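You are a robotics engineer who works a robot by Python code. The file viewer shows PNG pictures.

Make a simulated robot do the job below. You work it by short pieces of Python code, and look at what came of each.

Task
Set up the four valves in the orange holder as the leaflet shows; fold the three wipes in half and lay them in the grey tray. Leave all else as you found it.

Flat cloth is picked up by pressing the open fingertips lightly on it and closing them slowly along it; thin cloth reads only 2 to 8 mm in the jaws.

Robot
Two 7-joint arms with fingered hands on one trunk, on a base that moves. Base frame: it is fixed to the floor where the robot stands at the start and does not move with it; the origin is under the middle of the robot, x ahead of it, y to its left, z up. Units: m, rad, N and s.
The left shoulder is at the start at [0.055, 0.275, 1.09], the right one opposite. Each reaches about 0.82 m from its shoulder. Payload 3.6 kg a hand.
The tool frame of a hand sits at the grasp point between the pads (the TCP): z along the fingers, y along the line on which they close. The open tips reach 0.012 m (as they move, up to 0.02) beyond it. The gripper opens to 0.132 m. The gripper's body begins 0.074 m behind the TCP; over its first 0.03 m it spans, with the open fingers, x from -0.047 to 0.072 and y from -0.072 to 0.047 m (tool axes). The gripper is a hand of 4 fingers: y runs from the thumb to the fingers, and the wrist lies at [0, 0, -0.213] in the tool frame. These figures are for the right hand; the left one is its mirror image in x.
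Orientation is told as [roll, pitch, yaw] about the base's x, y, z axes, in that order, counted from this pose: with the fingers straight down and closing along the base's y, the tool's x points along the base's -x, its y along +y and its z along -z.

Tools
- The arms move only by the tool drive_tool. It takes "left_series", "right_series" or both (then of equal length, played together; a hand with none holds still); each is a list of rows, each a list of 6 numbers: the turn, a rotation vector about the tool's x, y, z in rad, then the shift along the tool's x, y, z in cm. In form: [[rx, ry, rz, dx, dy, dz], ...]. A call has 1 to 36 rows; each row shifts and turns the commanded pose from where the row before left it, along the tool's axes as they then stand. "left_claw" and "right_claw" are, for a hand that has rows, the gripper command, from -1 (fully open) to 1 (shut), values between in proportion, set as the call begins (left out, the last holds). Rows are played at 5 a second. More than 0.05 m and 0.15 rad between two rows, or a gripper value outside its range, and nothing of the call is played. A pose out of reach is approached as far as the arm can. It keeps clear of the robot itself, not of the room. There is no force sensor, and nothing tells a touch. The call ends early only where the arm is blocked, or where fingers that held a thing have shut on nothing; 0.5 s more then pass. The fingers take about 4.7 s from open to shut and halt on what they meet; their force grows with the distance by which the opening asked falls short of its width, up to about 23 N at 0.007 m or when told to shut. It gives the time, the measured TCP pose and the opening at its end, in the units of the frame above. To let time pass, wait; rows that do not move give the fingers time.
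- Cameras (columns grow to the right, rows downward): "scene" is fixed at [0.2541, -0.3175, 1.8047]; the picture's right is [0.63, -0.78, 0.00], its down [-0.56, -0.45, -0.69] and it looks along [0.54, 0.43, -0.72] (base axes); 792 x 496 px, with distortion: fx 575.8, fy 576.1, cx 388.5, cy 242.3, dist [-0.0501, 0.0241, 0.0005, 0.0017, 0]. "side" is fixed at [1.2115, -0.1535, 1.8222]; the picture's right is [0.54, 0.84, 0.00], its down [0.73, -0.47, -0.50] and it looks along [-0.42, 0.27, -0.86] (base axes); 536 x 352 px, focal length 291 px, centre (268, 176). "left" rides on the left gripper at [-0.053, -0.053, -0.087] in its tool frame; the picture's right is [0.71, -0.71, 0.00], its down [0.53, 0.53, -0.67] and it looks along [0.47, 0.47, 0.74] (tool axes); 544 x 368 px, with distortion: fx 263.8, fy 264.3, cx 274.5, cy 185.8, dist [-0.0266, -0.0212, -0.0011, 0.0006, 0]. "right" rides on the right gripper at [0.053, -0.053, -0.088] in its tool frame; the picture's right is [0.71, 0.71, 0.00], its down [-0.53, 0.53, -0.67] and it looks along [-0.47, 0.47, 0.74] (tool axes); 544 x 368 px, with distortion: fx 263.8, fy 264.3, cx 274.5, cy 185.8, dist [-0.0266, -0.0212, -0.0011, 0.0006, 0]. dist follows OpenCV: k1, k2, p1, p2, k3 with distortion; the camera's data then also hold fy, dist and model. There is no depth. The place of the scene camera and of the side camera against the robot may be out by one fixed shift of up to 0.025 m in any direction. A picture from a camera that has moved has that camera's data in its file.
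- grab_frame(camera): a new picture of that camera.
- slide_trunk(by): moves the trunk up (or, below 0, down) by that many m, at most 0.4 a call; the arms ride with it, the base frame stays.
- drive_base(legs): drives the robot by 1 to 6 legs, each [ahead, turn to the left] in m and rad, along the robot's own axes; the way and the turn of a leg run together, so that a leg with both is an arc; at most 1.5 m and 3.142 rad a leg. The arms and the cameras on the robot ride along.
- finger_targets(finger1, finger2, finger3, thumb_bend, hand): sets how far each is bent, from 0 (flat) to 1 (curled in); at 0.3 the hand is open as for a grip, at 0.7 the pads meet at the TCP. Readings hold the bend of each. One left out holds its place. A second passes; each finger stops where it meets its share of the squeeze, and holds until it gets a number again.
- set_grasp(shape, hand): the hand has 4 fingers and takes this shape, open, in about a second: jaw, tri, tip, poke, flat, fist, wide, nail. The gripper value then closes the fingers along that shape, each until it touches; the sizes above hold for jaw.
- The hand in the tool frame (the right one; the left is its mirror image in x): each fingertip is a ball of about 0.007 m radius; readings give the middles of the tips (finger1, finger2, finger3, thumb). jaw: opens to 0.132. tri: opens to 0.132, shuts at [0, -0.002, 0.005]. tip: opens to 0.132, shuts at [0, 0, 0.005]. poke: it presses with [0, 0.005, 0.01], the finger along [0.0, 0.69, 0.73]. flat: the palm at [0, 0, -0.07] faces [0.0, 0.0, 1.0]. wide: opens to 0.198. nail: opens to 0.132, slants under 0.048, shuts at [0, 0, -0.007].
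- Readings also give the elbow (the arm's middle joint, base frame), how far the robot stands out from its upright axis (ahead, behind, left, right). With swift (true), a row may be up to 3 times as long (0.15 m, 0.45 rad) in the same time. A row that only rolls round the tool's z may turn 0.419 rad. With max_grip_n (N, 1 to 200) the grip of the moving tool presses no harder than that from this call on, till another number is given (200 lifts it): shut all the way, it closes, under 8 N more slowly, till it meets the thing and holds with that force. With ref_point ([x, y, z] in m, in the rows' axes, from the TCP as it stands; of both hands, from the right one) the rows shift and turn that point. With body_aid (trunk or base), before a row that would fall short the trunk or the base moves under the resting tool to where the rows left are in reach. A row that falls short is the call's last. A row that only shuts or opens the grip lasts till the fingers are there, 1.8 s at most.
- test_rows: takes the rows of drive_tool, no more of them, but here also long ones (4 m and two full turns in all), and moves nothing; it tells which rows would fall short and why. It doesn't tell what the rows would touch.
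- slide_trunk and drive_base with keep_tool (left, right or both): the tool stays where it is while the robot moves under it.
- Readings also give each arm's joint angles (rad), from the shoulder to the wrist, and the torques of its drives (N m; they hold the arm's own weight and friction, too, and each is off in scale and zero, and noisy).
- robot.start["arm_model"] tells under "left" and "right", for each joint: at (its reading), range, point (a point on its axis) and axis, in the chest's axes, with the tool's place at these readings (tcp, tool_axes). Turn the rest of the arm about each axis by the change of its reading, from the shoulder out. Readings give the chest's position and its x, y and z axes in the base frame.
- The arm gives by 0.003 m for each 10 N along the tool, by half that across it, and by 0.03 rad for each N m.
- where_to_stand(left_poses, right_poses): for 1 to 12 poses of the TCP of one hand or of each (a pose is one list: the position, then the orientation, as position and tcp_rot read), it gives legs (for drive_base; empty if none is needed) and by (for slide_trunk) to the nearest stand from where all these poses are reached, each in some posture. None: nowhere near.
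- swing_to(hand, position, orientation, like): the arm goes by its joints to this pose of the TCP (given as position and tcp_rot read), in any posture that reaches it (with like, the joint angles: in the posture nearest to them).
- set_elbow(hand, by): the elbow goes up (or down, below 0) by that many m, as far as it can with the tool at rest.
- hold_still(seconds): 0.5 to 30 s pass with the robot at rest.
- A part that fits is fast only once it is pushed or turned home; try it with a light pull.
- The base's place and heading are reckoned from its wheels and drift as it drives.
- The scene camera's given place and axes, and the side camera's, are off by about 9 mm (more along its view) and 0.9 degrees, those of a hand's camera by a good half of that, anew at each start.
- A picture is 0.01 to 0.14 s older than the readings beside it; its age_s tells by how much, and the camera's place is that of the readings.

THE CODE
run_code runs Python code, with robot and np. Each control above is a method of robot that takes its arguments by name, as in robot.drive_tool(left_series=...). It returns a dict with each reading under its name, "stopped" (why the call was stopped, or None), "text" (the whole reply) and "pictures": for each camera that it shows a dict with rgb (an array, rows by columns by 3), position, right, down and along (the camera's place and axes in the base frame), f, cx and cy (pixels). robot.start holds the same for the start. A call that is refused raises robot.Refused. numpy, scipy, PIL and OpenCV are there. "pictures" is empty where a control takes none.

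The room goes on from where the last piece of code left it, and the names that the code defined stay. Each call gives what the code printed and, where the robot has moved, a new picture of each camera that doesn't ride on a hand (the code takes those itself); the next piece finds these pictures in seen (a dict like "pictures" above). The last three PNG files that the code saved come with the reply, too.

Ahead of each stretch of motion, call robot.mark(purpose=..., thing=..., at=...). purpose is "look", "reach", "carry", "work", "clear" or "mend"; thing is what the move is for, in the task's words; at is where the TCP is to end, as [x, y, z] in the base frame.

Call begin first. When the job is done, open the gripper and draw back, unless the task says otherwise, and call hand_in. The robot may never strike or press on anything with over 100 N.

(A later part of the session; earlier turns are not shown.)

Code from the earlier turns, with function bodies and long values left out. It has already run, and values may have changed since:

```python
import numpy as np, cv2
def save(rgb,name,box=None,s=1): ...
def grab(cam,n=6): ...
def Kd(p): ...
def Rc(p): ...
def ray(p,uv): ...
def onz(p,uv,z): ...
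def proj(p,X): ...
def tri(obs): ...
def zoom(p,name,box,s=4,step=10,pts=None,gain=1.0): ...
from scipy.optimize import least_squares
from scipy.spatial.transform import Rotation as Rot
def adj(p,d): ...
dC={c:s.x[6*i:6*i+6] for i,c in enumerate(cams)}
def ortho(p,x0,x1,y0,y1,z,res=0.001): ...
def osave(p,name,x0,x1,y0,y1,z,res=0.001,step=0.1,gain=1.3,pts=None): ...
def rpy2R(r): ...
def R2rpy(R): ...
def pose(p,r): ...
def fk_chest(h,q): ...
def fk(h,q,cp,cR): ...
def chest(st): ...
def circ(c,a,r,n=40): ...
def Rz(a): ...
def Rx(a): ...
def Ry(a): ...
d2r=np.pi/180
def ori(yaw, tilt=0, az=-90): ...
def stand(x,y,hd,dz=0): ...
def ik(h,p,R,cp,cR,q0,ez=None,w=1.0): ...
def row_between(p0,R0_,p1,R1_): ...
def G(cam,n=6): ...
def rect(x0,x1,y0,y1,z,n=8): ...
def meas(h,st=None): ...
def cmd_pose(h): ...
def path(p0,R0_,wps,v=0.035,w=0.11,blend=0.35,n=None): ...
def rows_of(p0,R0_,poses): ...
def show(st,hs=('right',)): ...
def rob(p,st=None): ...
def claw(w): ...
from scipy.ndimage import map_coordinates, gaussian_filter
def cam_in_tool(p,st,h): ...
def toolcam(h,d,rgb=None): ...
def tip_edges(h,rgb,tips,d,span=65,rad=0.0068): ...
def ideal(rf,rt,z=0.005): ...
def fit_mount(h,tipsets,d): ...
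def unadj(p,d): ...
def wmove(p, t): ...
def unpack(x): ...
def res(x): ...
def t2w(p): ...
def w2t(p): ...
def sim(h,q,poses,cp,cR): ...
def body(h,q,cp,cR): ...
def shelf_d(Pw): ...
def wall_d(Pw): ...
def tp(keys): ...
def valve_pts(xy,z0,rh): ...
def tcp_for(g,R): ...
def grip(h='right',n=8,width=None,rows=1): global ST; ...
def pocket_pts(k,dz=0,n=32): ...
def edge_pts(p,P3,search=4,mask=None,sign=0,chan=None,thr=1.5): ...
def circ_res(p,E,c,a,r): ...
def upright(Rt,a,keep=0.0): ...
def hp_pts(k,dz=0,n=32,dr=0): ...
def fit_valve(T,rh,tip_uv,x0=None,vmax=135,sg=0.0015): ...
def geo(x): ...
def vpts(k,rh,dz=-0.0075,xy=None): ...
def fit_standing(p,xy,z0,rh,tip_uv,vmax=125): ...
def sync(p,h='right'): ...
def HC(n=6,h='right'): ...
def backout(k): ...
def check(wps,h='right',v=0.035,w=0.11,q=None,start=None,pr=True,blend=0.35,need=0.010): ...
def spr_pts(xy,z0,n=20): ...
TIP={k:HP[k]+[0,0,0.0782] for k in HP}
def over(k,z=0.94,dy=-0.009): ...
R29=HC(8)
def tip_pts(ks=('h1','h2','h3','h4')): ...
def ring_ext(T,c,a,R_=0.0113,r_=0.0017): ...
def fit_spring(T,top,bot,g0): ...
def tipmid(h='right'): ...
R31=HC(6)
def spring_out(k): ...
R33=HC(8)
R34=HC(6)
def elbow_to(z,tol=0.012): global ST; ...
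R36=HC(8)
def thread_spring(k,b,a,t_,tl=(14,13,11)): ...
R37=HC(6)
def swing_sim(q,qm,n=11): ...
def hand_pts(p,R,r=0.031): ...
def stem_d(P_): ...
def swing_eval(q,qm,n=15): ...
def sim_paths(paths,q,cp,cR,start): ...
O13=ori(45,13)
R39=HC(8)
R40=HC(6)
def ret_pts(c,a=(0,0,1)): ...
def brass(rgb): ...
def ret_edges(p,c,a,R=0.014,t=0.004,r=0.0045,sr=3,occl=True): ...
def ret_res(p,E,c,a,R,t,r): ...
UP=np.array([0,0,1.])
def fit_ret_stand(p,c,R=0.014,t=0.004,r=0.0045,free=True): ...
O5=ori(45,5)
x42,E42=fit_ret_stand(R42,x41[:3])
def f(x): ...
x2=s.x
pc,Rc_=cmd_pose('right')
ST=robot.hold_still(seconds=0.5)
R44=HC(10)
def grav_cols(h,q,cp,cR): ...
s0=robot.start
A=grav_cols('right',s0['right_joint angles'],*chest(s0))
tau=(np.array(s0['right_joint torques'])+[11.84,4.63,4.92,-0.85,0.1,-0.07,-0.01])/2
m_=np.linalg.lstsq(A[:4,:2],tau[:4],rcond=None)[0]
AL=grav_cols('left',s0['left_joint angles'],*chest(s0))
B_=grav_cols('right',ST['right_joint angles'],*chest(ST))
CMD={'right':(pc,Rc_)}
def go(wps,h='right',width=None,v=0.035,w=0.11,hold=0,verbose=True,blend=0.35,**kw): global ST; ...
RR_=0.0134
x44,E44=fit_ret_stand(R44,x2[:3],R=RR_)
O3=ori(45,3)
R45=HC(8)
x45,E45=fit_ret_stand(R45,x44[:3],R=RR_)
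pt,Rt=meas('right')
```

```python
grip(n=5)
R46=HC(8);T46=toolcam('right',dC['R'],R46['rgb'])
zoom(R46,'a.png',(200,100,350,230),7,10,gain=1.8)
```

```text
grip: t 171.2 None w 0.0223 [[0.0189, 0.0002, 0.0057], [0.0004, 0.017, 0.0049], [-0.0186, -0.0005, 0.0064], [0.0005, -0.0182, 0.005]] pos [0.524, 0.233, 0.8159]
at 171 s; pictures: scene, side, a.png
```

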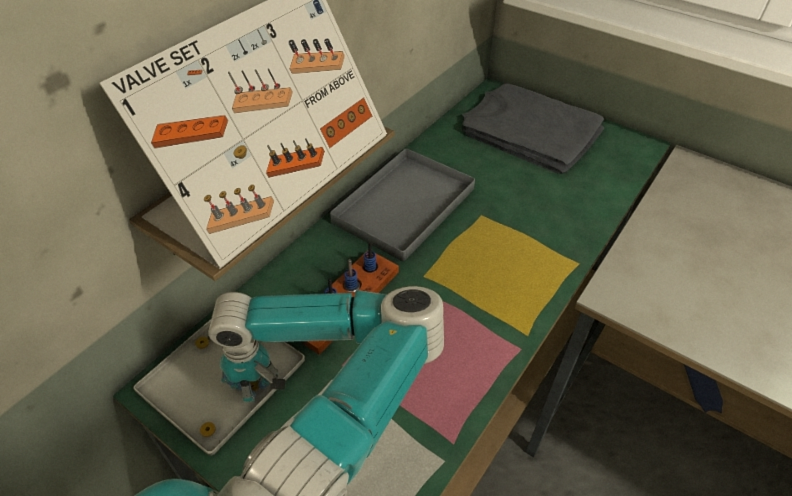

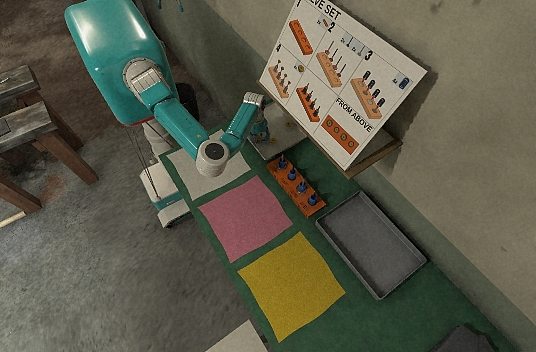

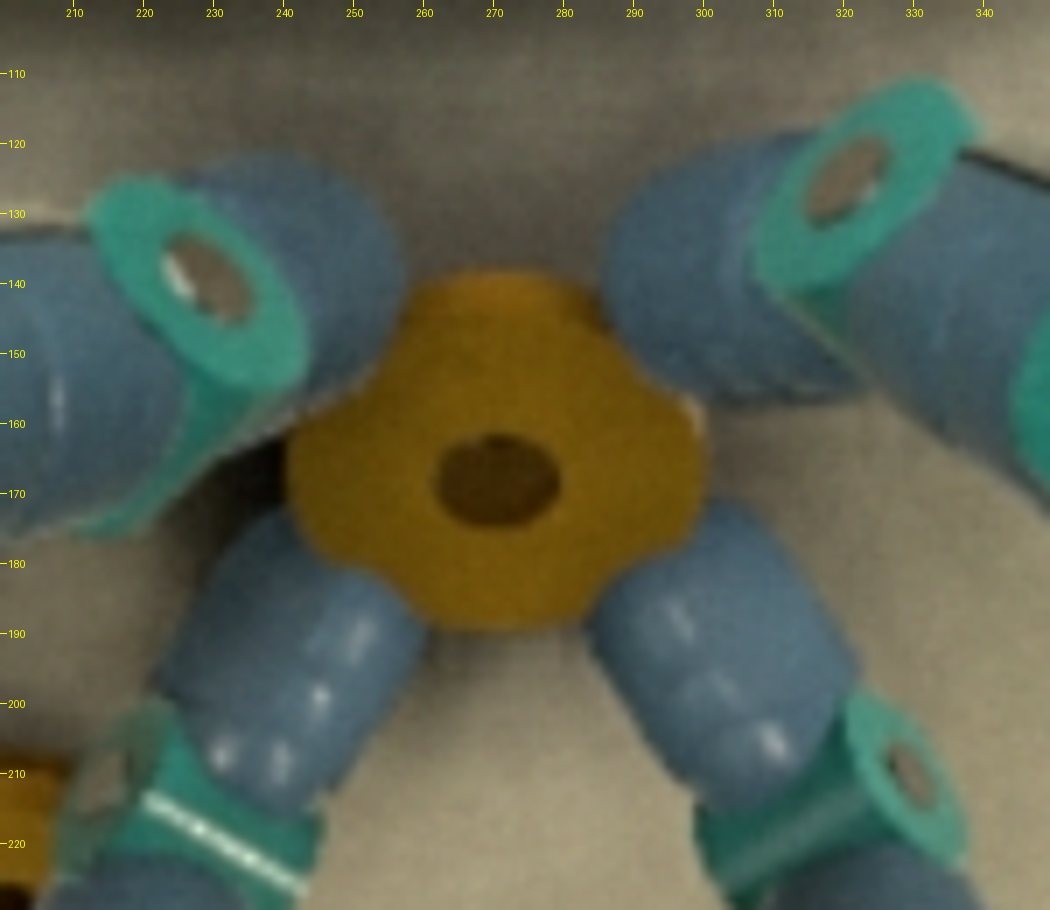

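```python
robot.mark(purpose='carry',thing='retainer',at=[0.696,0.241,0.868])
pt,Rt=CMD['right']
wA=[(pt+[0.002,-0.002,0.02],O5,0.012),([0.59,0.212,0.865],O13,0.03),([0.655,0.225,0.925],O13,0.03)]
wB=[(np.array([TIP['h1'][0],TIP['h1'][1]-0.001,0.930]),O13,0.018)]
q,e=check(wA);check(wB,q=q,start=e)
go(wA);RA=HC(10)
go(wB);RB=HC(10)
zoom(RA,'a.png',(60,60,330,220),4.6,10,gain=1.6,pts=proj(RA,tip_pts(('h1','h2'))))
zoom(RB,'b.png',(130,90,330,210),6,10,gain=1.6,pts=proj(RB,tip_pts(('h1','h2'))))
```

```text
11 rows; clearances {('wrist', 'shelf'): (0.0267, 10), ('neck', 'shelf'): (0.0279, 10)} | end elbow [ 0.6944 -0.1082  1.1606] max j4 2.17 max j2 1.64 min j6 -1.45
4 rows; clearances {('wrist', 'shelf'): (0.0166, 3), ('neck', 'shelf'): (0.0128, 3)} | end elbow [ 0.6942 -0.0944  1.17  ] max j4 1.94 max j2 1.65 min j6 -1.25
11 rows; t 173.9 None err mm [ 0.5  0.1 -0.6] pos [0.6555 0.2251 0.9244] w 0.0223 elbow [0.6951, -0.1091, 1.1551] q [-0.529, 1.581, 0.475, 1.962, 1.539, -1.274, -0.538] tau [3.41, 9.19, 5.16, 0.72]
4 rows; t 175.2 None err mm [-0.3  0.5  0. ] pos [0.6959 0.2416 0.93  ] w 0.0223 elbow [0.695, -0.0952, 1.1628] q [-0.449, 1.625, 0.387, 1.785, 1.609, -1.258, -0.684] tau [3.1, 8.91, 5.37, 0.17]
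at 175 s; pictures: scene, side, a.png, b.png
```

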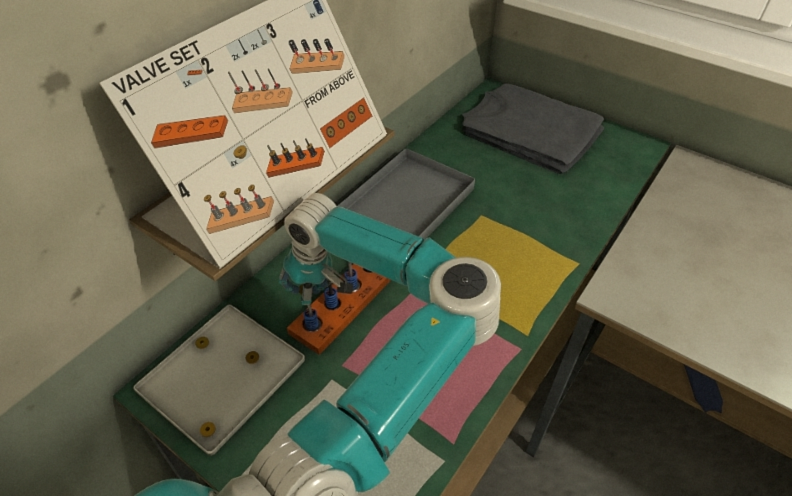

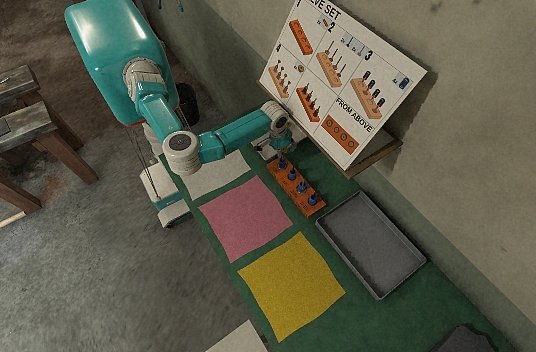

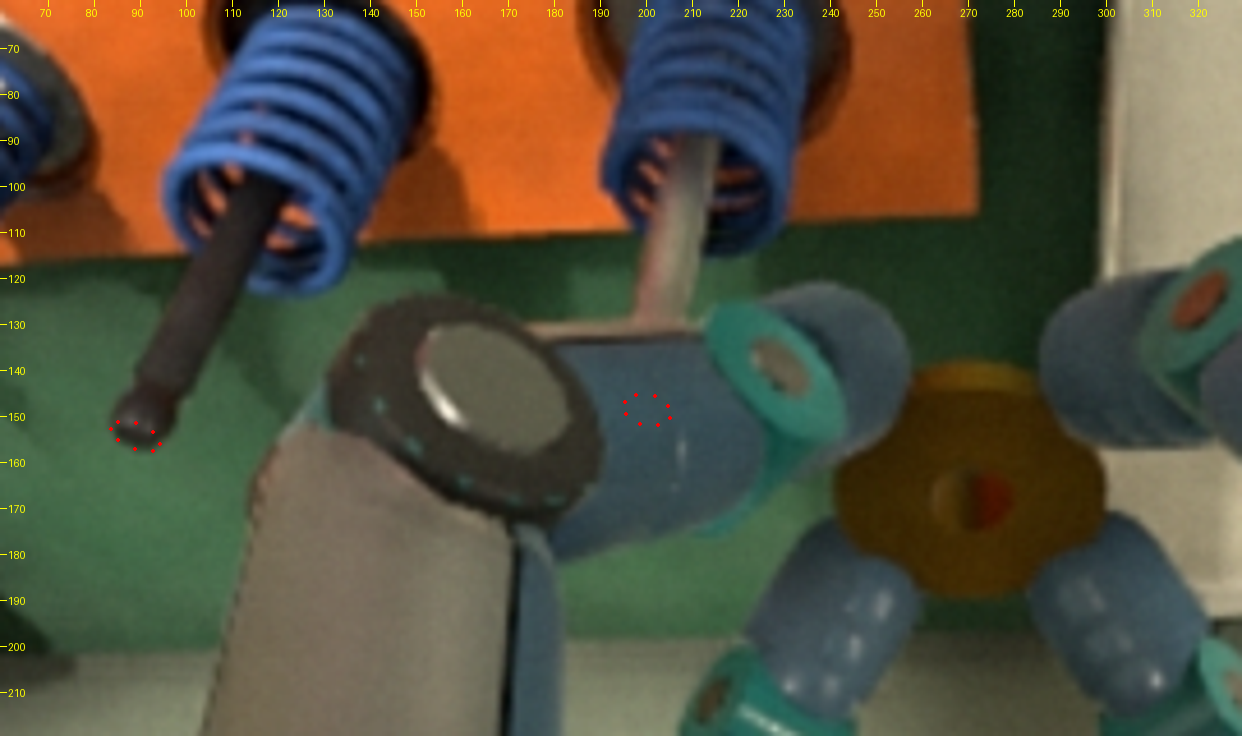

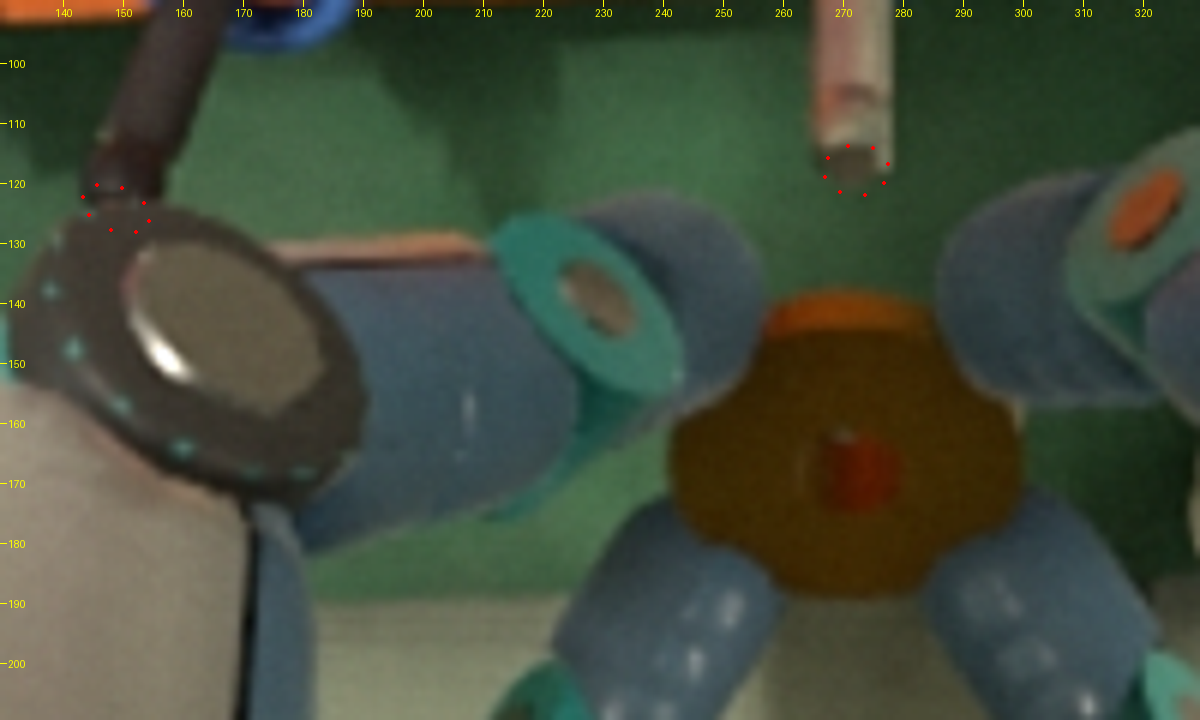

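```python
def fit_ret_hand(rgb,x0=(0,0,0.0044,0,0),R=None,t=0.004,r=0.004,usehole=True):
    R=R or RR_; T=toolcam('right',dC['R'],rgb); x=np.array(x0,float)
    def ax(x): a=np.array([x[3],x[4],-1.]);return a/np.linalg.norm(a)
    im=rgb.astype(float); blue=gaussian_filter((im[...,2]-im[...,0])/(im[...,2]+im[...,0]+8),0.7)
    for sr in (4,2,1.5):
        E=ret_edges(T,x[:3],ax(x),R,t,r,sr,occl=False)
        for k in ('far','near'):
            ang=[]
            for e in E[k]:
                o,v=ray(T,e);P_=o+v*((x[2]+(t if k=='near' else 0)-o[2])/v[2])-x[:3];ang.append(np.degrees(np.arctan2(P_[1],P_[0]))%90)
            E[k]=E[k][np.abs(np.array(ang)-45)<(20 if k=='far' else 22)] if len(ang) else E[k]
        if not usehole: E['hole']=E['hole'][:0]
        s=least_squares(lambda x:np.r_[ret_res(T,E,x[:3],ax(x),R,t,r),x[3:]/0.06],x,loss='soft_l1',x_scale=[.001]*3+[.05]*2);x=s.x
    print('in hand',np.round(x,4),'rms',round(float(np.sqrt(np.mean(s.fun**2))),2),{k:len(v) for k,v in E.items()}); return x[:3],ax(x),E
c1,a1,E1=fit_ret_hand(R46['rgb']);c2,a2,E2=fit_ret_hand(RB['rgb'],usehole=False);c3,a3,E3=fit_ret_hand(RA['rgb'],usehole=False);c4,a4,E4=fit_ret_hand(R46['rgb'],usehole=False)
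TB=toolcam('right',dC['R'],RB['rgb'])
zoom(RB,'a.png',(225,125,315,200),10,10,gain=2.2,pts=np.vstack([E2['far'],E2['near'],proj(TB,circ(c2,a2,0.004,12))]))
zoom(RB,'b.png',(120,0,370,130),5,10,gain=1.6,pts=proj(RB,np.vstack([hp_pts('h1',-0.001),hp_pts('h2'),tip_pts(('h1','h2'))])))
zoom(R29,'c.png',(120,0,370,130),5,10,gain=1.6,pts=proj(R29,np.vstack([hp_pts('h1',-0.001),hp_pts('h2'),tip_pts(('h1','h2'))])))
```

```text
in hand [-0.0009 -0.0005  0.0038 -0.0167  0.0458] rms 1.04 {'far': 24, 'near': 11, 'hole': 36}
in hand [-0.0012 -0.0003  0.0043 -0.0317  0.0031] rms 0.7 {'far': 23, 'near': 12, 'hole': 0}
in hand [-0.0014 -0.0002  0.0046 -0.0178  0.004 ] rms 0.83 {'far': 23, 'near': 12, 'hole': 0}
in hand [-0.0009 -0.0007  0.0035 -0.0334  0.0349] rms 1.14 {'far': 25, 'near': 10, 'hole': 0}
at 175 s; pictures: a.png, b.png, c.png
```

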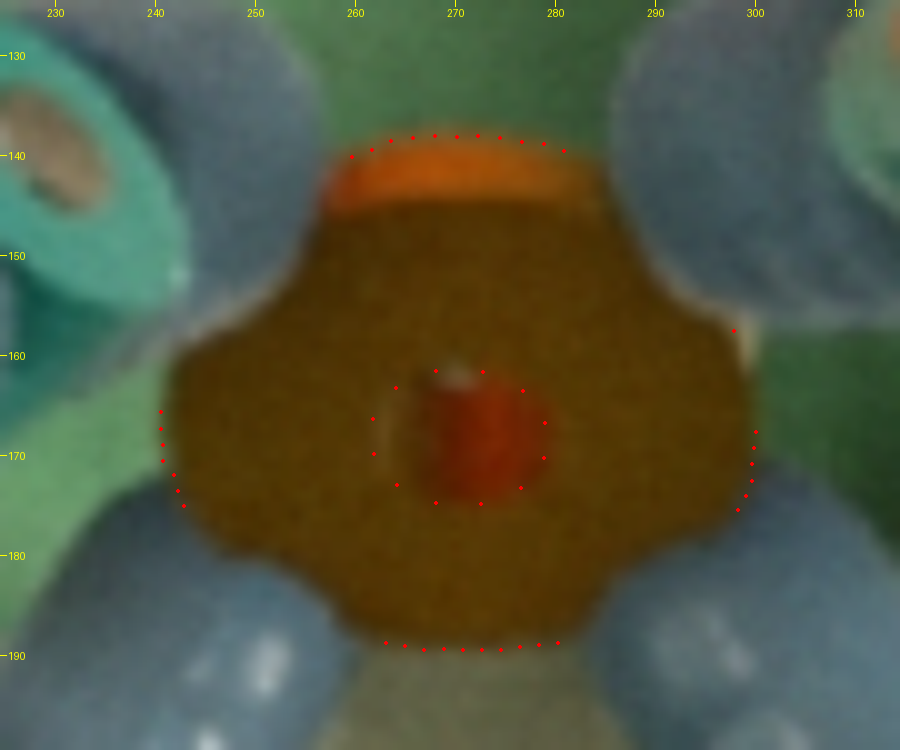

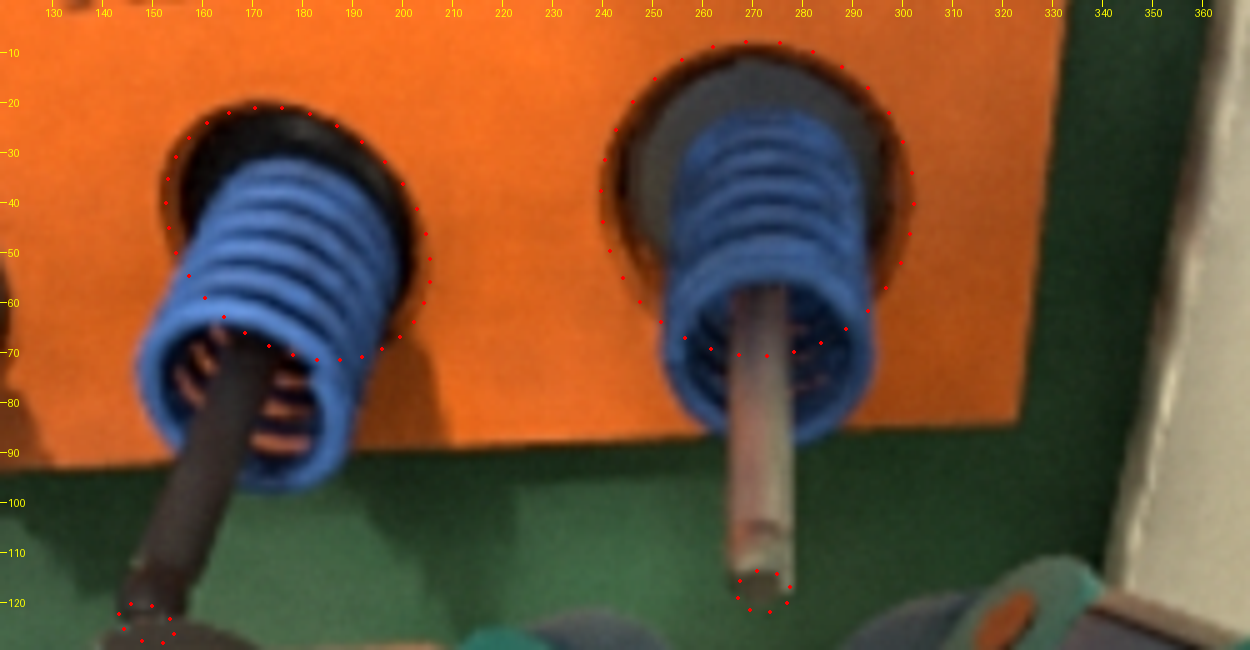

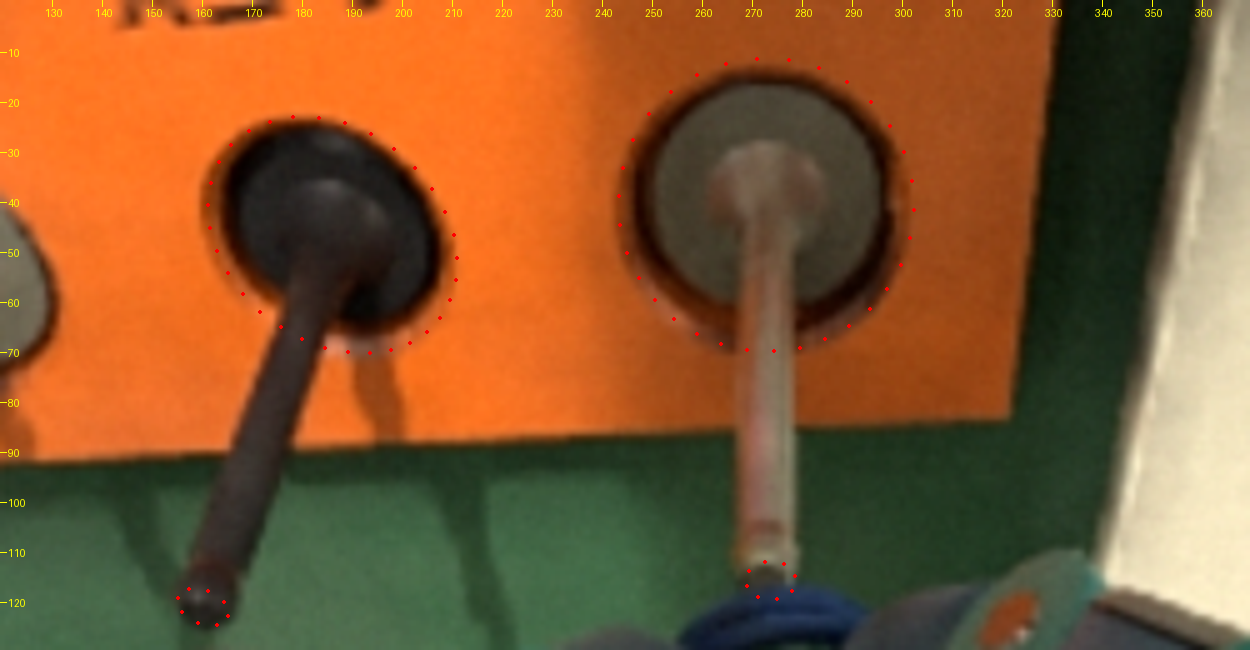

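```python
HYAW=0.039; HX=np.array([np.cos(HYAW),np.sin(HYAW),0]); HY=np.array([-np.sin(HYAW),np.cos(HYAW),0]); HO=np.array([0.6966,0.2421,0.8163])
KS=('h1','h2','h3','h4')
def hc(i): return HO+HX*0.065*i
def feats():
    F=[]
    for x in np.arange(-0.03,0.23,0.004): F.append(('far',HO+HX*x+HY*0.0365,HY,HX,0.004,'og'))
    for y in np.arange(-0.03,0.034,0.004):
        F.append(('left',HO-HX*0.0385+HY*y,-HX,HY,0.004,'og'));F.append(('right',HO+HX*0.2335+HY*y,HX,HY,0.004,'og'))
    for i in range(4):
        r=0.020 if i%2==0 else 0.0166
        for a in np.arange(170,371,10)*d2r:
            n=np.cos(a)*HX+np.sin(a)*HY;F.append(('rim%d'%i,hc(i)+n*r-UP*0.0015,n,np.cross(UP,n),0.003,'do'))
    return F
FE=feats()
def hidden(p,P_):
    """behind a spring/stem or the hand?"""
    o=p['position']
    for k in KS:
        for z in np.arange(0.818,0.897,0.004):
            Q=P_+(o-P_)*(z-P_[2])/(o[2]-P_[2]); d_=np.linalg.norm(Q[:2]-TIP[k][:2])
            if d_<(0.0165 if z<0.864 else 0.007): return True
    return False
def find_edge(p,P_,N,sr,mode):
    s=np.linspace(-sr,sr,41); Q=proj(p,P_+np.outer(s,N))
    if Q.min()<3 or Q[:,0].max()>540 or Q[:,1].max()>108 or (P_-p['position'])@p['along']<0.05: return None
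    col=np.array([map_coordinates(p['rgb'][...,k].astype(float),[Q[:,1],Q[:,0]],order=1) for k in range(3)]).T
    v=col[:,0]-col[:,1]; g=np.gradient(gaussian_filter(v,1.2))*(-1 if mode=='og' else 1); j=np.argmax(g[2:-2])+2
    if g[j]<2.0 or j in (2,38): return None
    dj=np.clip(0.5*(g[j-1]-g[j+1])/(g[j-1]-2*g[j]+g[j+1]-1e-12),-1,1); ss=s[j]+dj*(s[1]-s[0])
    return ss,proj(p,P_+ss*N)
def stem_mid(p,k,z,base=None):
    P_=np.r_[(TIP[k] if base is None else base)[:2],z]; v=P_-p['position']; N=np.cross(UP,v);N/=np.linalg.norm(N)
    s=np.linspace(-0.0065,0.0065,66); Q=proj(p,P_+np.outer(s,N))
    if Q.min()<3 or Q[:,0].max()>540: return None
    col=np.array([map_coordinates(p['rgb'][...,c].astype(float),[Q[:,1],Q[:,0]],order=1) for c in range(3)]).T
    gr=(col[:,1]-0.5*(col[:,0]+col[:,2]))/(col.sum(1)/3+10); 
    if gr[:5].mean()<0.15 or gr[-5:].mean()<0.15: return None
    wgt=np.clip(1-(gr-0.08)/(np.linspace(gr[:5].mean(),gr[-5:].mean(),66)-0.08),0,1); wgt[wgt<0.15]=0
    if not 22<wgt.sum()<42: return None
    return proj(p,P_+N*(wgt@s/wgt.sum()))
def observe(p):
    O=[]
    for i,(nm,P_,N,T_,sr,mode) in enumerate(FE):
        if hidden(p,P_): continue
        if nm=='left' and (p['position']-P_)@N>0 or nm=='right' and (p['position']-P_)@N>0: continue
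        e=find_edge(p,P_,N,sr,mode)
        if e: O.append((i,e[0],e[1]))
    Sx=[]
    for k in KS:
        for z in np.arange(0.874,0.888,0.002):
            e=stem_mid(p,k,z)
            if e is not None and e[1]<121: Sx.append((k,z,e))
    return O,Sx
import collections
PICS=dict(R29=R29,R33=R33,R36=R36,R39=R39,RA=RA,RB=RB);OB={}
for nm,p in PICS.items():
    OB[nm]=observe(p); d_=collections.defaultdict(list)
    for i,ss,uv in OB[nm][0]: d_[FE[i][0]].append(ss*1000)
    print(nm,{k:(len(v),round(float(np.median(v)),2),round(float(np.std(v)),2)) for k,v in d_.items()},collections.Counter(s[0] for s in OB[nm][1]))
zoom(RB,'a.png',(0,0,400,135),3.2,20,gain=1.6,pts=[o[2] for o in OB['RB'][0]+OB['RB'][1]])
zoom(R29,'b.png',(0,0,400,135),3.2,20,gain=1.6,pts=[o[2] for o in OB['R29'][0]+OB['R29'][1]])
```

```text
R29 {'far': (30, -1.45, 0.31), 'left': (14, 0.18, 0.13), 'rim0': (10, -0.23, 0.27), 'rim1': (16, 0.32, 0.69), 'rim2': (17, -0.2, 0.88), 'rim3': (11, -0.11, 0.3)} Counter({'h1': 8, 'h2': 8, 'h3': 8})
R33 {'far': (30, -1.61, 0.26), 'right': (9, 1.18, 0.2), 'left': (12, 0.12, 0.13), 'rim0': (10, 0.29, 0.54), 'rim1': (17, 0.46, 0.57), 'rim2': (19, -0.04, 0.4), 'rim3': (11, 0.14, 0.24)} Counter({'h1': 8, 'h2': 8, 'h3': 8})
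R36 {'far': (30, -2.67, 0.21), 'right': (12, 0.33, 0.15), 'left': (8, -0.05, 0.13), 'rim0': (17, 1.12, 0.22), 'rim1': (16, 1.33, 0.45), 'rim2': (21, 0.62, 0.76), 'rim3': (11, 1.32, 0.92)} Counter({'h2': 8, 'h4': 8, 'h3': 7})
R39 {'far': (30, -2.13, 0.36), 'right': (15, 0.39, 0.11), 'rim0': (10, 0.93, 0.24), 'rim1': (14, 0.85, 0.45), 'rim2': (17, 0.23, 0.75), 'rim3': (11, 0.38, 0.82)} Counter({'h2': 8, 'h3': 8, 'h4': 8})
RA {'rim0': (15, 0.59, 0.78), 'rim1': (15, 0.66, 0.83), 'rim2': (16, 0.7, 0.89), 'rim3': (1, -0.68, 0.0)} Counter()
RB {'far': (29, -2.4, 0.22), 'left': (14, 0.35, 0.11), 'rim0': (15, 1.16, 0.49), 'rim1': (16, 1.26, 0.84), 'rim2': (17, 0.94, 0.76), 'rim3': (11, 1.04, 0.39)} Counter({'h1': 8, 'h2': 8, 'h3': 7})
at 175 s; pictures: a.png, b.png
```

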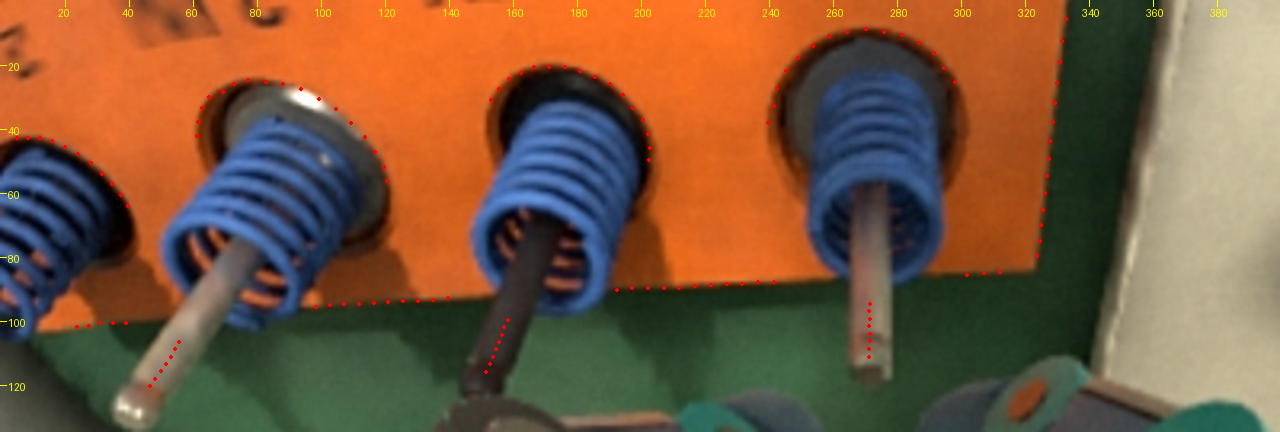

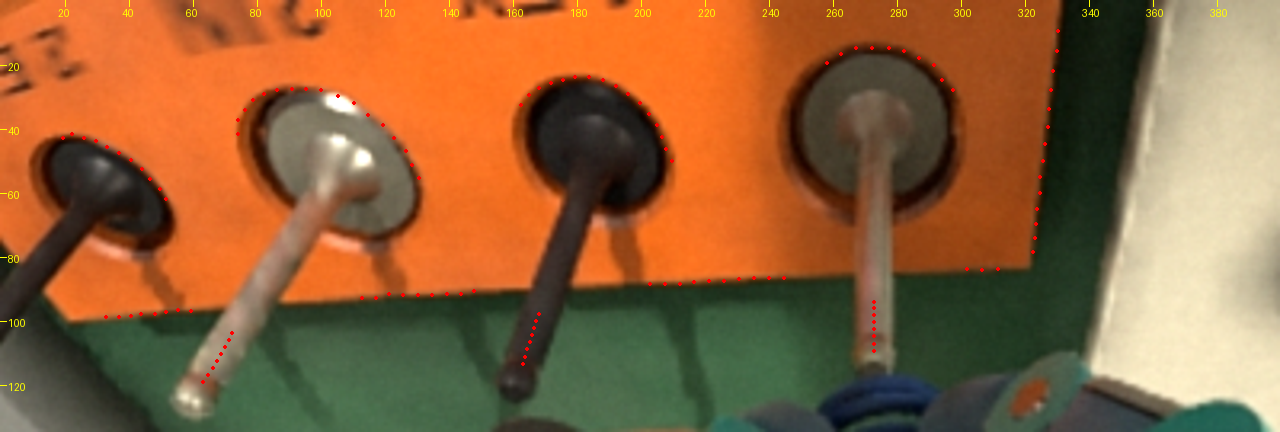

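```python
def rays(p,UV):
    K,ds=Kd(p); n=cv2.undistortPointsIter(np.array(UV,float)[:,None,:],K,ds,None,None,(3,50,1e-9))[:,0]; n=np.c_[n,np.ones(len(n))]; return n/np.linalg.norm(n,axis=1)[:,None]
TIPOBS={'R29':dict(h1=(272.8,116),h2=(160.9,120.7)),'RB':dict(h1=(271.3,117.6)),'R33':dict(h1=(388.3,110),h3=(161.5,122)),'R39':dict(h3=(388,115)),'R36':dict(h2=(385.5,113)),
        'R31':dict(h1=(277,280.5)),'R34':dict(h2=(271.7,279)),'R37':dict(h3=(269.8,281)),'R40':dict(h4=(273,277.5))}
PICS.update(R31=R31,R34=R34,R37=R37,R40=R40);LINK={'R31':'R29','R34':'R33','R37':'R36','R40':'R39'}
GI={'far':0,'left':1,'right':2,'rim0':3,'rim2':3,'rim1':4,'rim3':4}
def prep(nm):
    p=PICS[nm];D_={}
    if nm in OB:
        O,Sx=OB[nm]
        D_['e']=(rays(p,[o[2] for o in O]),np.array([FE[o[0]][1] for o in O]),np.array([FE[o[0]][2] for o in O]),np.array([FE[o[0]][3] for o in O]),np.array([GI[FE[o[0]][0]] for o in O]))
        if Sx: D_['s']=(rays(p,[s[2] for s in Sx]),np.array([KS.index(s[0]) for s in Sx]))
    return D_
def pic_res(nm,D_,t,off,tips):
    c=wmove(PICS[nm],t);R=Rc(c);o=c['position'];r=[]
    if 'e' in D_:
        n,P_,N,T_,gi=D_['e'];V=n@R.T;M=np.cross(V,T_);M/=np.linalg.norm(M,axis=1)[:,None]
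        r.append(np.sum((P_+N*off[gi][:,None]-o)*M,1)/np.where(gi<3,0.0003,0.0009))
    if 's' in D_:
        n,ki=D_['s'];V=n@R.T;M=np.cross(V,UP);M/=np.linalg.norm(M,axis=1)[:,None]
        r.append(np.sum((tips[ki]-o)*M,1)/0.0003)
    for k,uv in TIPOBS.get(nm,{}).items(): r.append((proj(c,tips[KS.index(k)])-uv)/(0.5 if nm not in LINK else 0.8))
    return np.concatenate(r)
def solve(nms):
    DD={n:prep(n) for n in nms}
    def un(x): return x[:5],np.c_[x[5:13].reshape(4,2),np.full(4,x[13])],{n:x[14+6*i:20+6*i] for i,n in enumerate(nms)}
    def f(x):
        off,tips,t=un(x);r=[]
        for n in nms:
            r.append(pic_res(n,DD[n],t[n],off,tips))
            r.append((t[n]-t[LINK[n]])/[.0005,.0005,.0005,.002,.002,.002] if n in LINK else t[n]/[.003,.003,.003,.003,.003,.003])
        r.append(np.array([tips[i,:2]-hc(i)[:2] for i in range(4)]).ravel()/0.001)
        return np.concatenate(r)
    s=least_squares(f,np.r_[np.zeros(5),np.array([TIP[k][:2] for k in KS]).ravel(),0.894,np.zeros(6*len(nms))],loss='soft_l1',x_scale=0.001)
    off,tips,t=un(s.x);return off,tips,t,s
def told(nm,t,X):
    c=PICS[nm];Rw=Rot.from_rotvec(t[nm][3:]).as_matrix();return Rw.T@(X-c['position']-t[nm][:3])+c['position']
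nms=['R29','R33','R36','R39','RB','R31','R34','R37','R40']
off,tips,t,s=solve(nms);print(s.cost,len(s.fun),off*1000);print((tips-np.array([hc(i) for i in range(4)]))*1000)
for n in nms: print(n,np.round(t[n]*1000,1),'tip1 told',told(n,t,tips[0]))
```

```text
85.2942132490672 722 [-1.3491  0.6671  0.8531  0.1407  0.3775]
[[-0.2336 -0.3898 77.7094]
 [ 0.3292  1.2791 77.7094]
 [-0.3936  1.155  77.7094]
 [-0.021  -0.6043 77.7094]]
R29 [-0.2  0.  -0.2  1.   1.6  0.2] tip1 told [0.6968 0.2416 0.8941]
R33 [-0.1  0.6  0.4 -2.   1.5 -0.7] tip1 told [0.6966 0.2413 0.8937]
R36 [ 0.2  0.8  0.7  0.   0.9 -0. ] tip1 told [0.6962 0.2409 0.8932]
R39 [ 1.   0.1  0.   1.5  3.3 -0.9] tip1 told [0.6957 0.2413 0.8932]
RB [-0.3  0.2 -0.6  4.1 -0.1  1.1] tip1 told [0.6967 0.241  0.8942]
R31 [ 0.2  0.1 -0.1  1.2  1.4 -0.3] tip1 told [0.6962 0.2416 0.894 ]
R34 [ 0.2  0.5  0.1 -2.5  1.4 -1.1] tip1 told [0.6961 0.2412 0.8941]
R37 [ 0.6  0.7  0.2 -0.6  0.8 -0.5] tip1 told [0.6958 0.241  0.8938]
R40 [ 1.   0.  -0.3  1.1  3.3 -0.9] tip1 told [0.6954 0.2415 0.8936]
at 175 s; pictures: none, as the robot has not moved
```

```python
tip=told('RB',t,tips[0]);cR_=(c2+c3+c1)/3;aR=(a1+a2+a3)/3;aR/=np.linalg.norm(aR)
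def ins_pose(tip,c,a,depth,R,dxy=(0,0)):
    """TCP that puts the hole's axis, at half the engaged depth, on the stem"""
    e=max(0,min(depth,0.010))/2; P_=c-a*(0.010-e)
    return tip+[dxy[0],dxy[1],-(depth-e)]-R@P_
pt,Rt=meas('right');print('axis up',Rt@aR,'meas-cmd',pt-CMD['right'][0],R2rpy(Rt)-R2rpy(CMD['right'][1]))
wp=[(ins_pose(tip,cR_,aR,-0.004,O13),O13,0.008)]
check(wp);go(wp)
e=meas('right')[0]-CMD['right'][0]
RC=HC(6)
wp=[(ins_pose(tip,cR_,aR,0.003,O13)-e*[1,1,0],O13,0.002)]
check(wp);go(wp)
RD=HC(8);fit_ret_hand(RD['rgb'],usehole=False)
zoom(RC,'a.png',(225,60,315,200),7,10,gain=2.0,pts=proj(RC,[np.r_[tip[:2],z] for z in np.arange(0.86,0.895,0.004)]))
zoom(RD,'b.png',(225,60,315,200),7,10,gain=2.0,pts=proj(RD,[np.r_[tip[:2],z] for z in np.arange(0.86,0.895,0.004)]))
```

```text
axis up [ 0.0016 -0.1961  0.9806] meas-cmd [-0.0003  0.0005  0.    ] [-0.0024 -0.0003  0.0016]
4 rows; clearances {('wrist', 'shelf'): (0.0161, 0), ('neck', 'shelf'): (0.0132, 0)} | end elbow [ 0.6951 -0.0972  1.1576] max j4 1.79 max j2 1.63 min j6 -1.24
4 rows; t 176.5 None err mm [ 0.2 -0.3 -0.2] pos [0.6959 0.2372 0.9119] w 0.0225 elbow [0.695, -0.098, 1.16] q [-0.468, 1.618, 0.351, 1.796, 1.592, -1.204, -0.681] tau [2.89, 9.37, 5.11, 0.5]
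6 rows; clearances {('wrist', 'shelf'): (0.0187, 5), ('neck', 'shelf'): (0.0205, 0)} | end elbow [ 0.6951 -0.0952  1.1602] max j4 1.79 max j2 1.63 min j6 -1.19
6 rows; t 178.2 None err mm [ 0.3  0.1 -0.4] pos [0.6958 0.2383 0.9047] w 0.0228 elbow [0.695, -0.0961, 1.16] q [-0.449, 1.621, 0.311, 1.792, 1.588, -1.182, -0.679] tau [3.57, 10.15, 5.05, 0.18]
in hand [-0.0012  0.0002  0.0044 -0.0286  0.0264] rms 0.62 {'far': 24, 'near': 11, 'hole': 0}
at 178 s; pictures: scene, side, a.png, b.png
```

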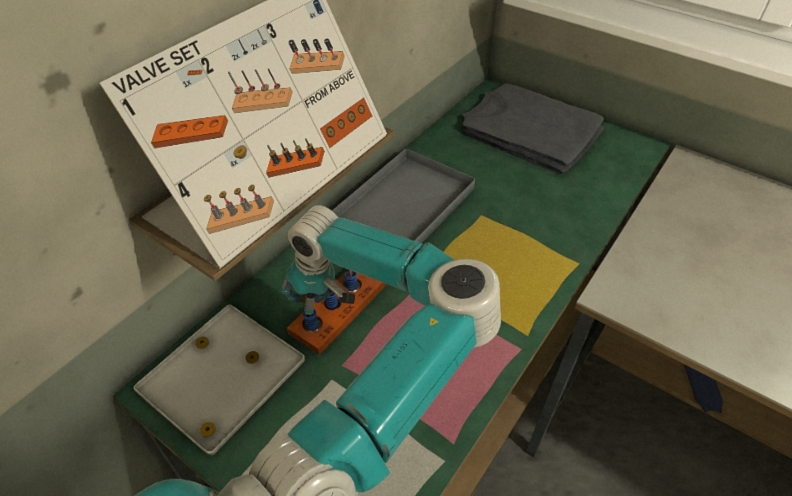

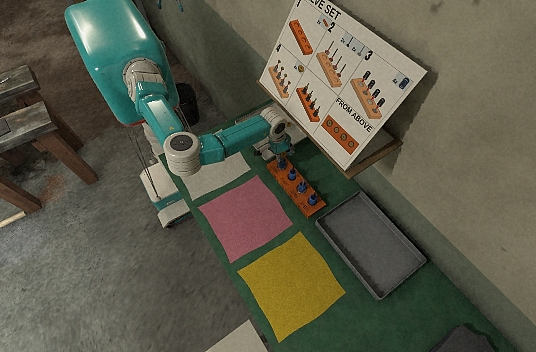

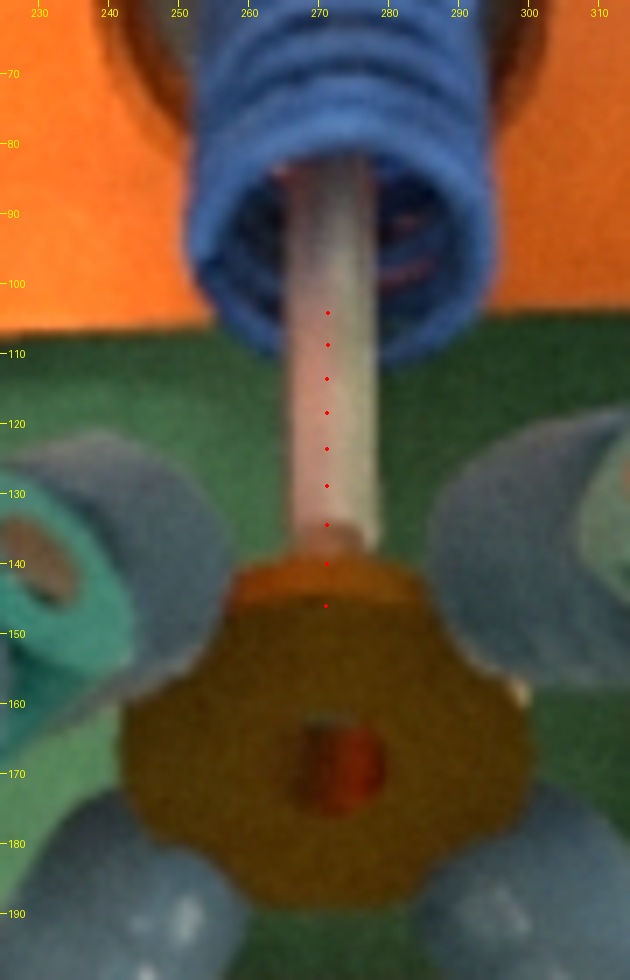

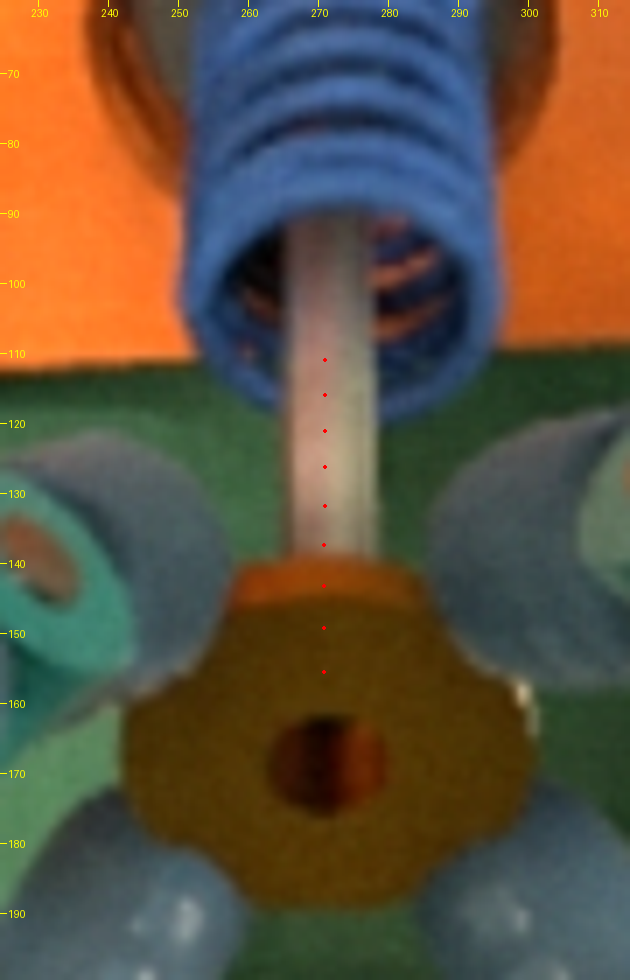

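```python
wp=[(ins_pose(tip,cR_,aR,0.008,O13)-e*[1,1,0]+[-0.0003,0,0],O13,0.0025)]
check(wp);go(wp)
RE=HC(8);fit_ret_hand(RE['rgb'],usehole=False)
zoom(RE,'b.png',(225,60,315,200),7,10,gain=2.0)
```

```text
3 rows; clearances {('wrist', 'shelf'): (0.0185, 1), ('neck', 'shelf'): (0.0227, 0)} | end elbow [ 0.6951 -0.094   1.1592] max j4 1.79 max j2 1.63 min j6 -1.17
3 rows; t 179.3 None err mm [-0.1 -0.   0.2] pos [0.6951 0.2387 0.9004] w 0.0225 elbow [0.695, -0.095, 1.159] q [-0.436, 1.623, 0.286, 1.792, 1.583, -1.169, -0.675] tau [3.66, 9.49, 5.48, 0.44]
in hand [-0.0012  0.0003  0.0043 -0.0277  0.0251] rms 1.11 {'far': 24, 'near': 12, 'hole': 0}
at 179 s; pictures: scene, side, b.png
```

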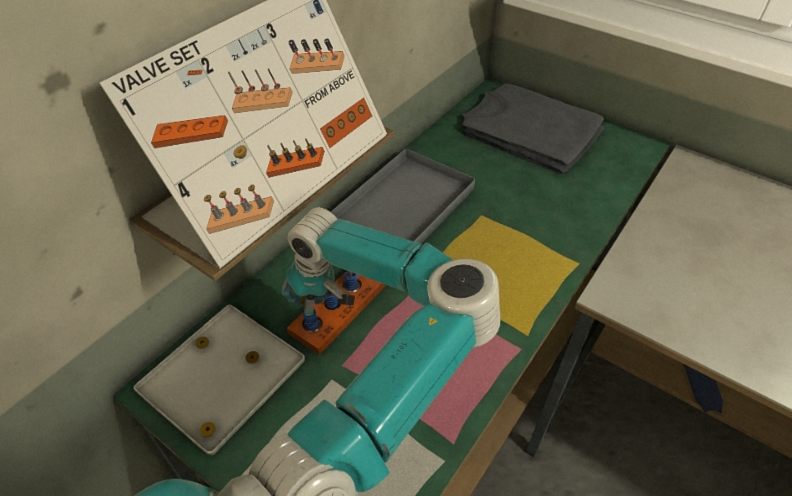

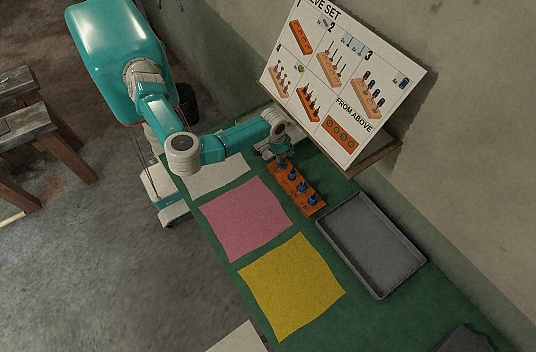

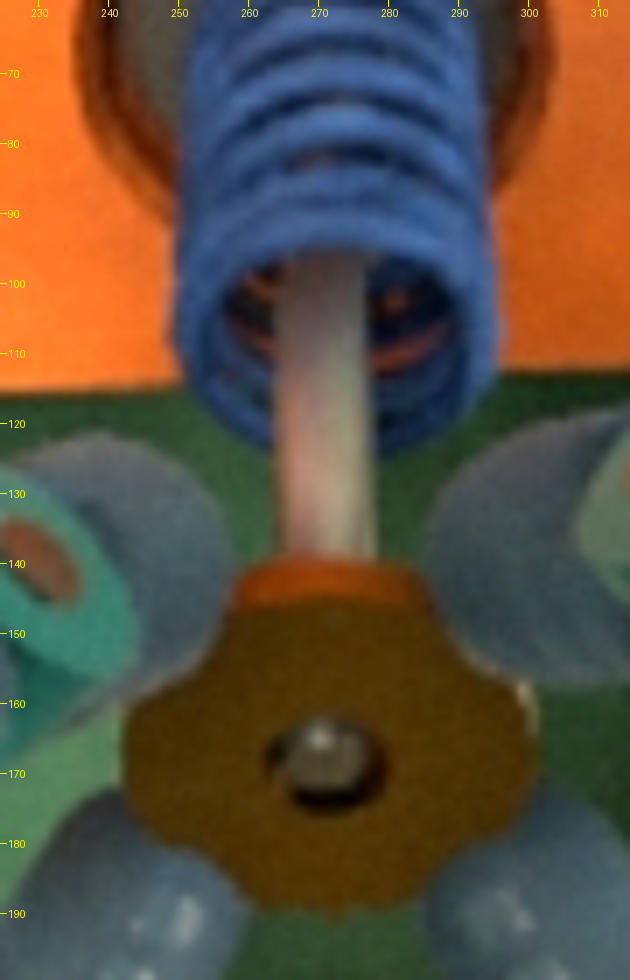

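```python
grip(width=0.044,n=5)
RF=HC(8)
x,E=fit_ret_stand(RF,[tip[0],tip[1],0.855],R=RR_,free=False)
zoom(RF,'b.png',(215,50,325,200),7,10,gain=2.0,pts=proj(RF,ret_pts([tip[0],tip[1],0.855])[:28]))
```

```text
grip: t 180.5 None w 0.043 [[0.0281, -0.0004, 0.0063], [0.0001, 0.028, 0.0044], [-0.0282, -0.0003, 0.0053], [0.0002, -0.0281, 0.0046]] pos [0.6955, 0.2384, 0.9004]
retainer [0.6962 0.2408 0.8598 0.004  0.0045] rms 0.76 {'far': 36, 'near': 3, 'hole': 8}
at 180 s; pictures: scene, side, b.png
```

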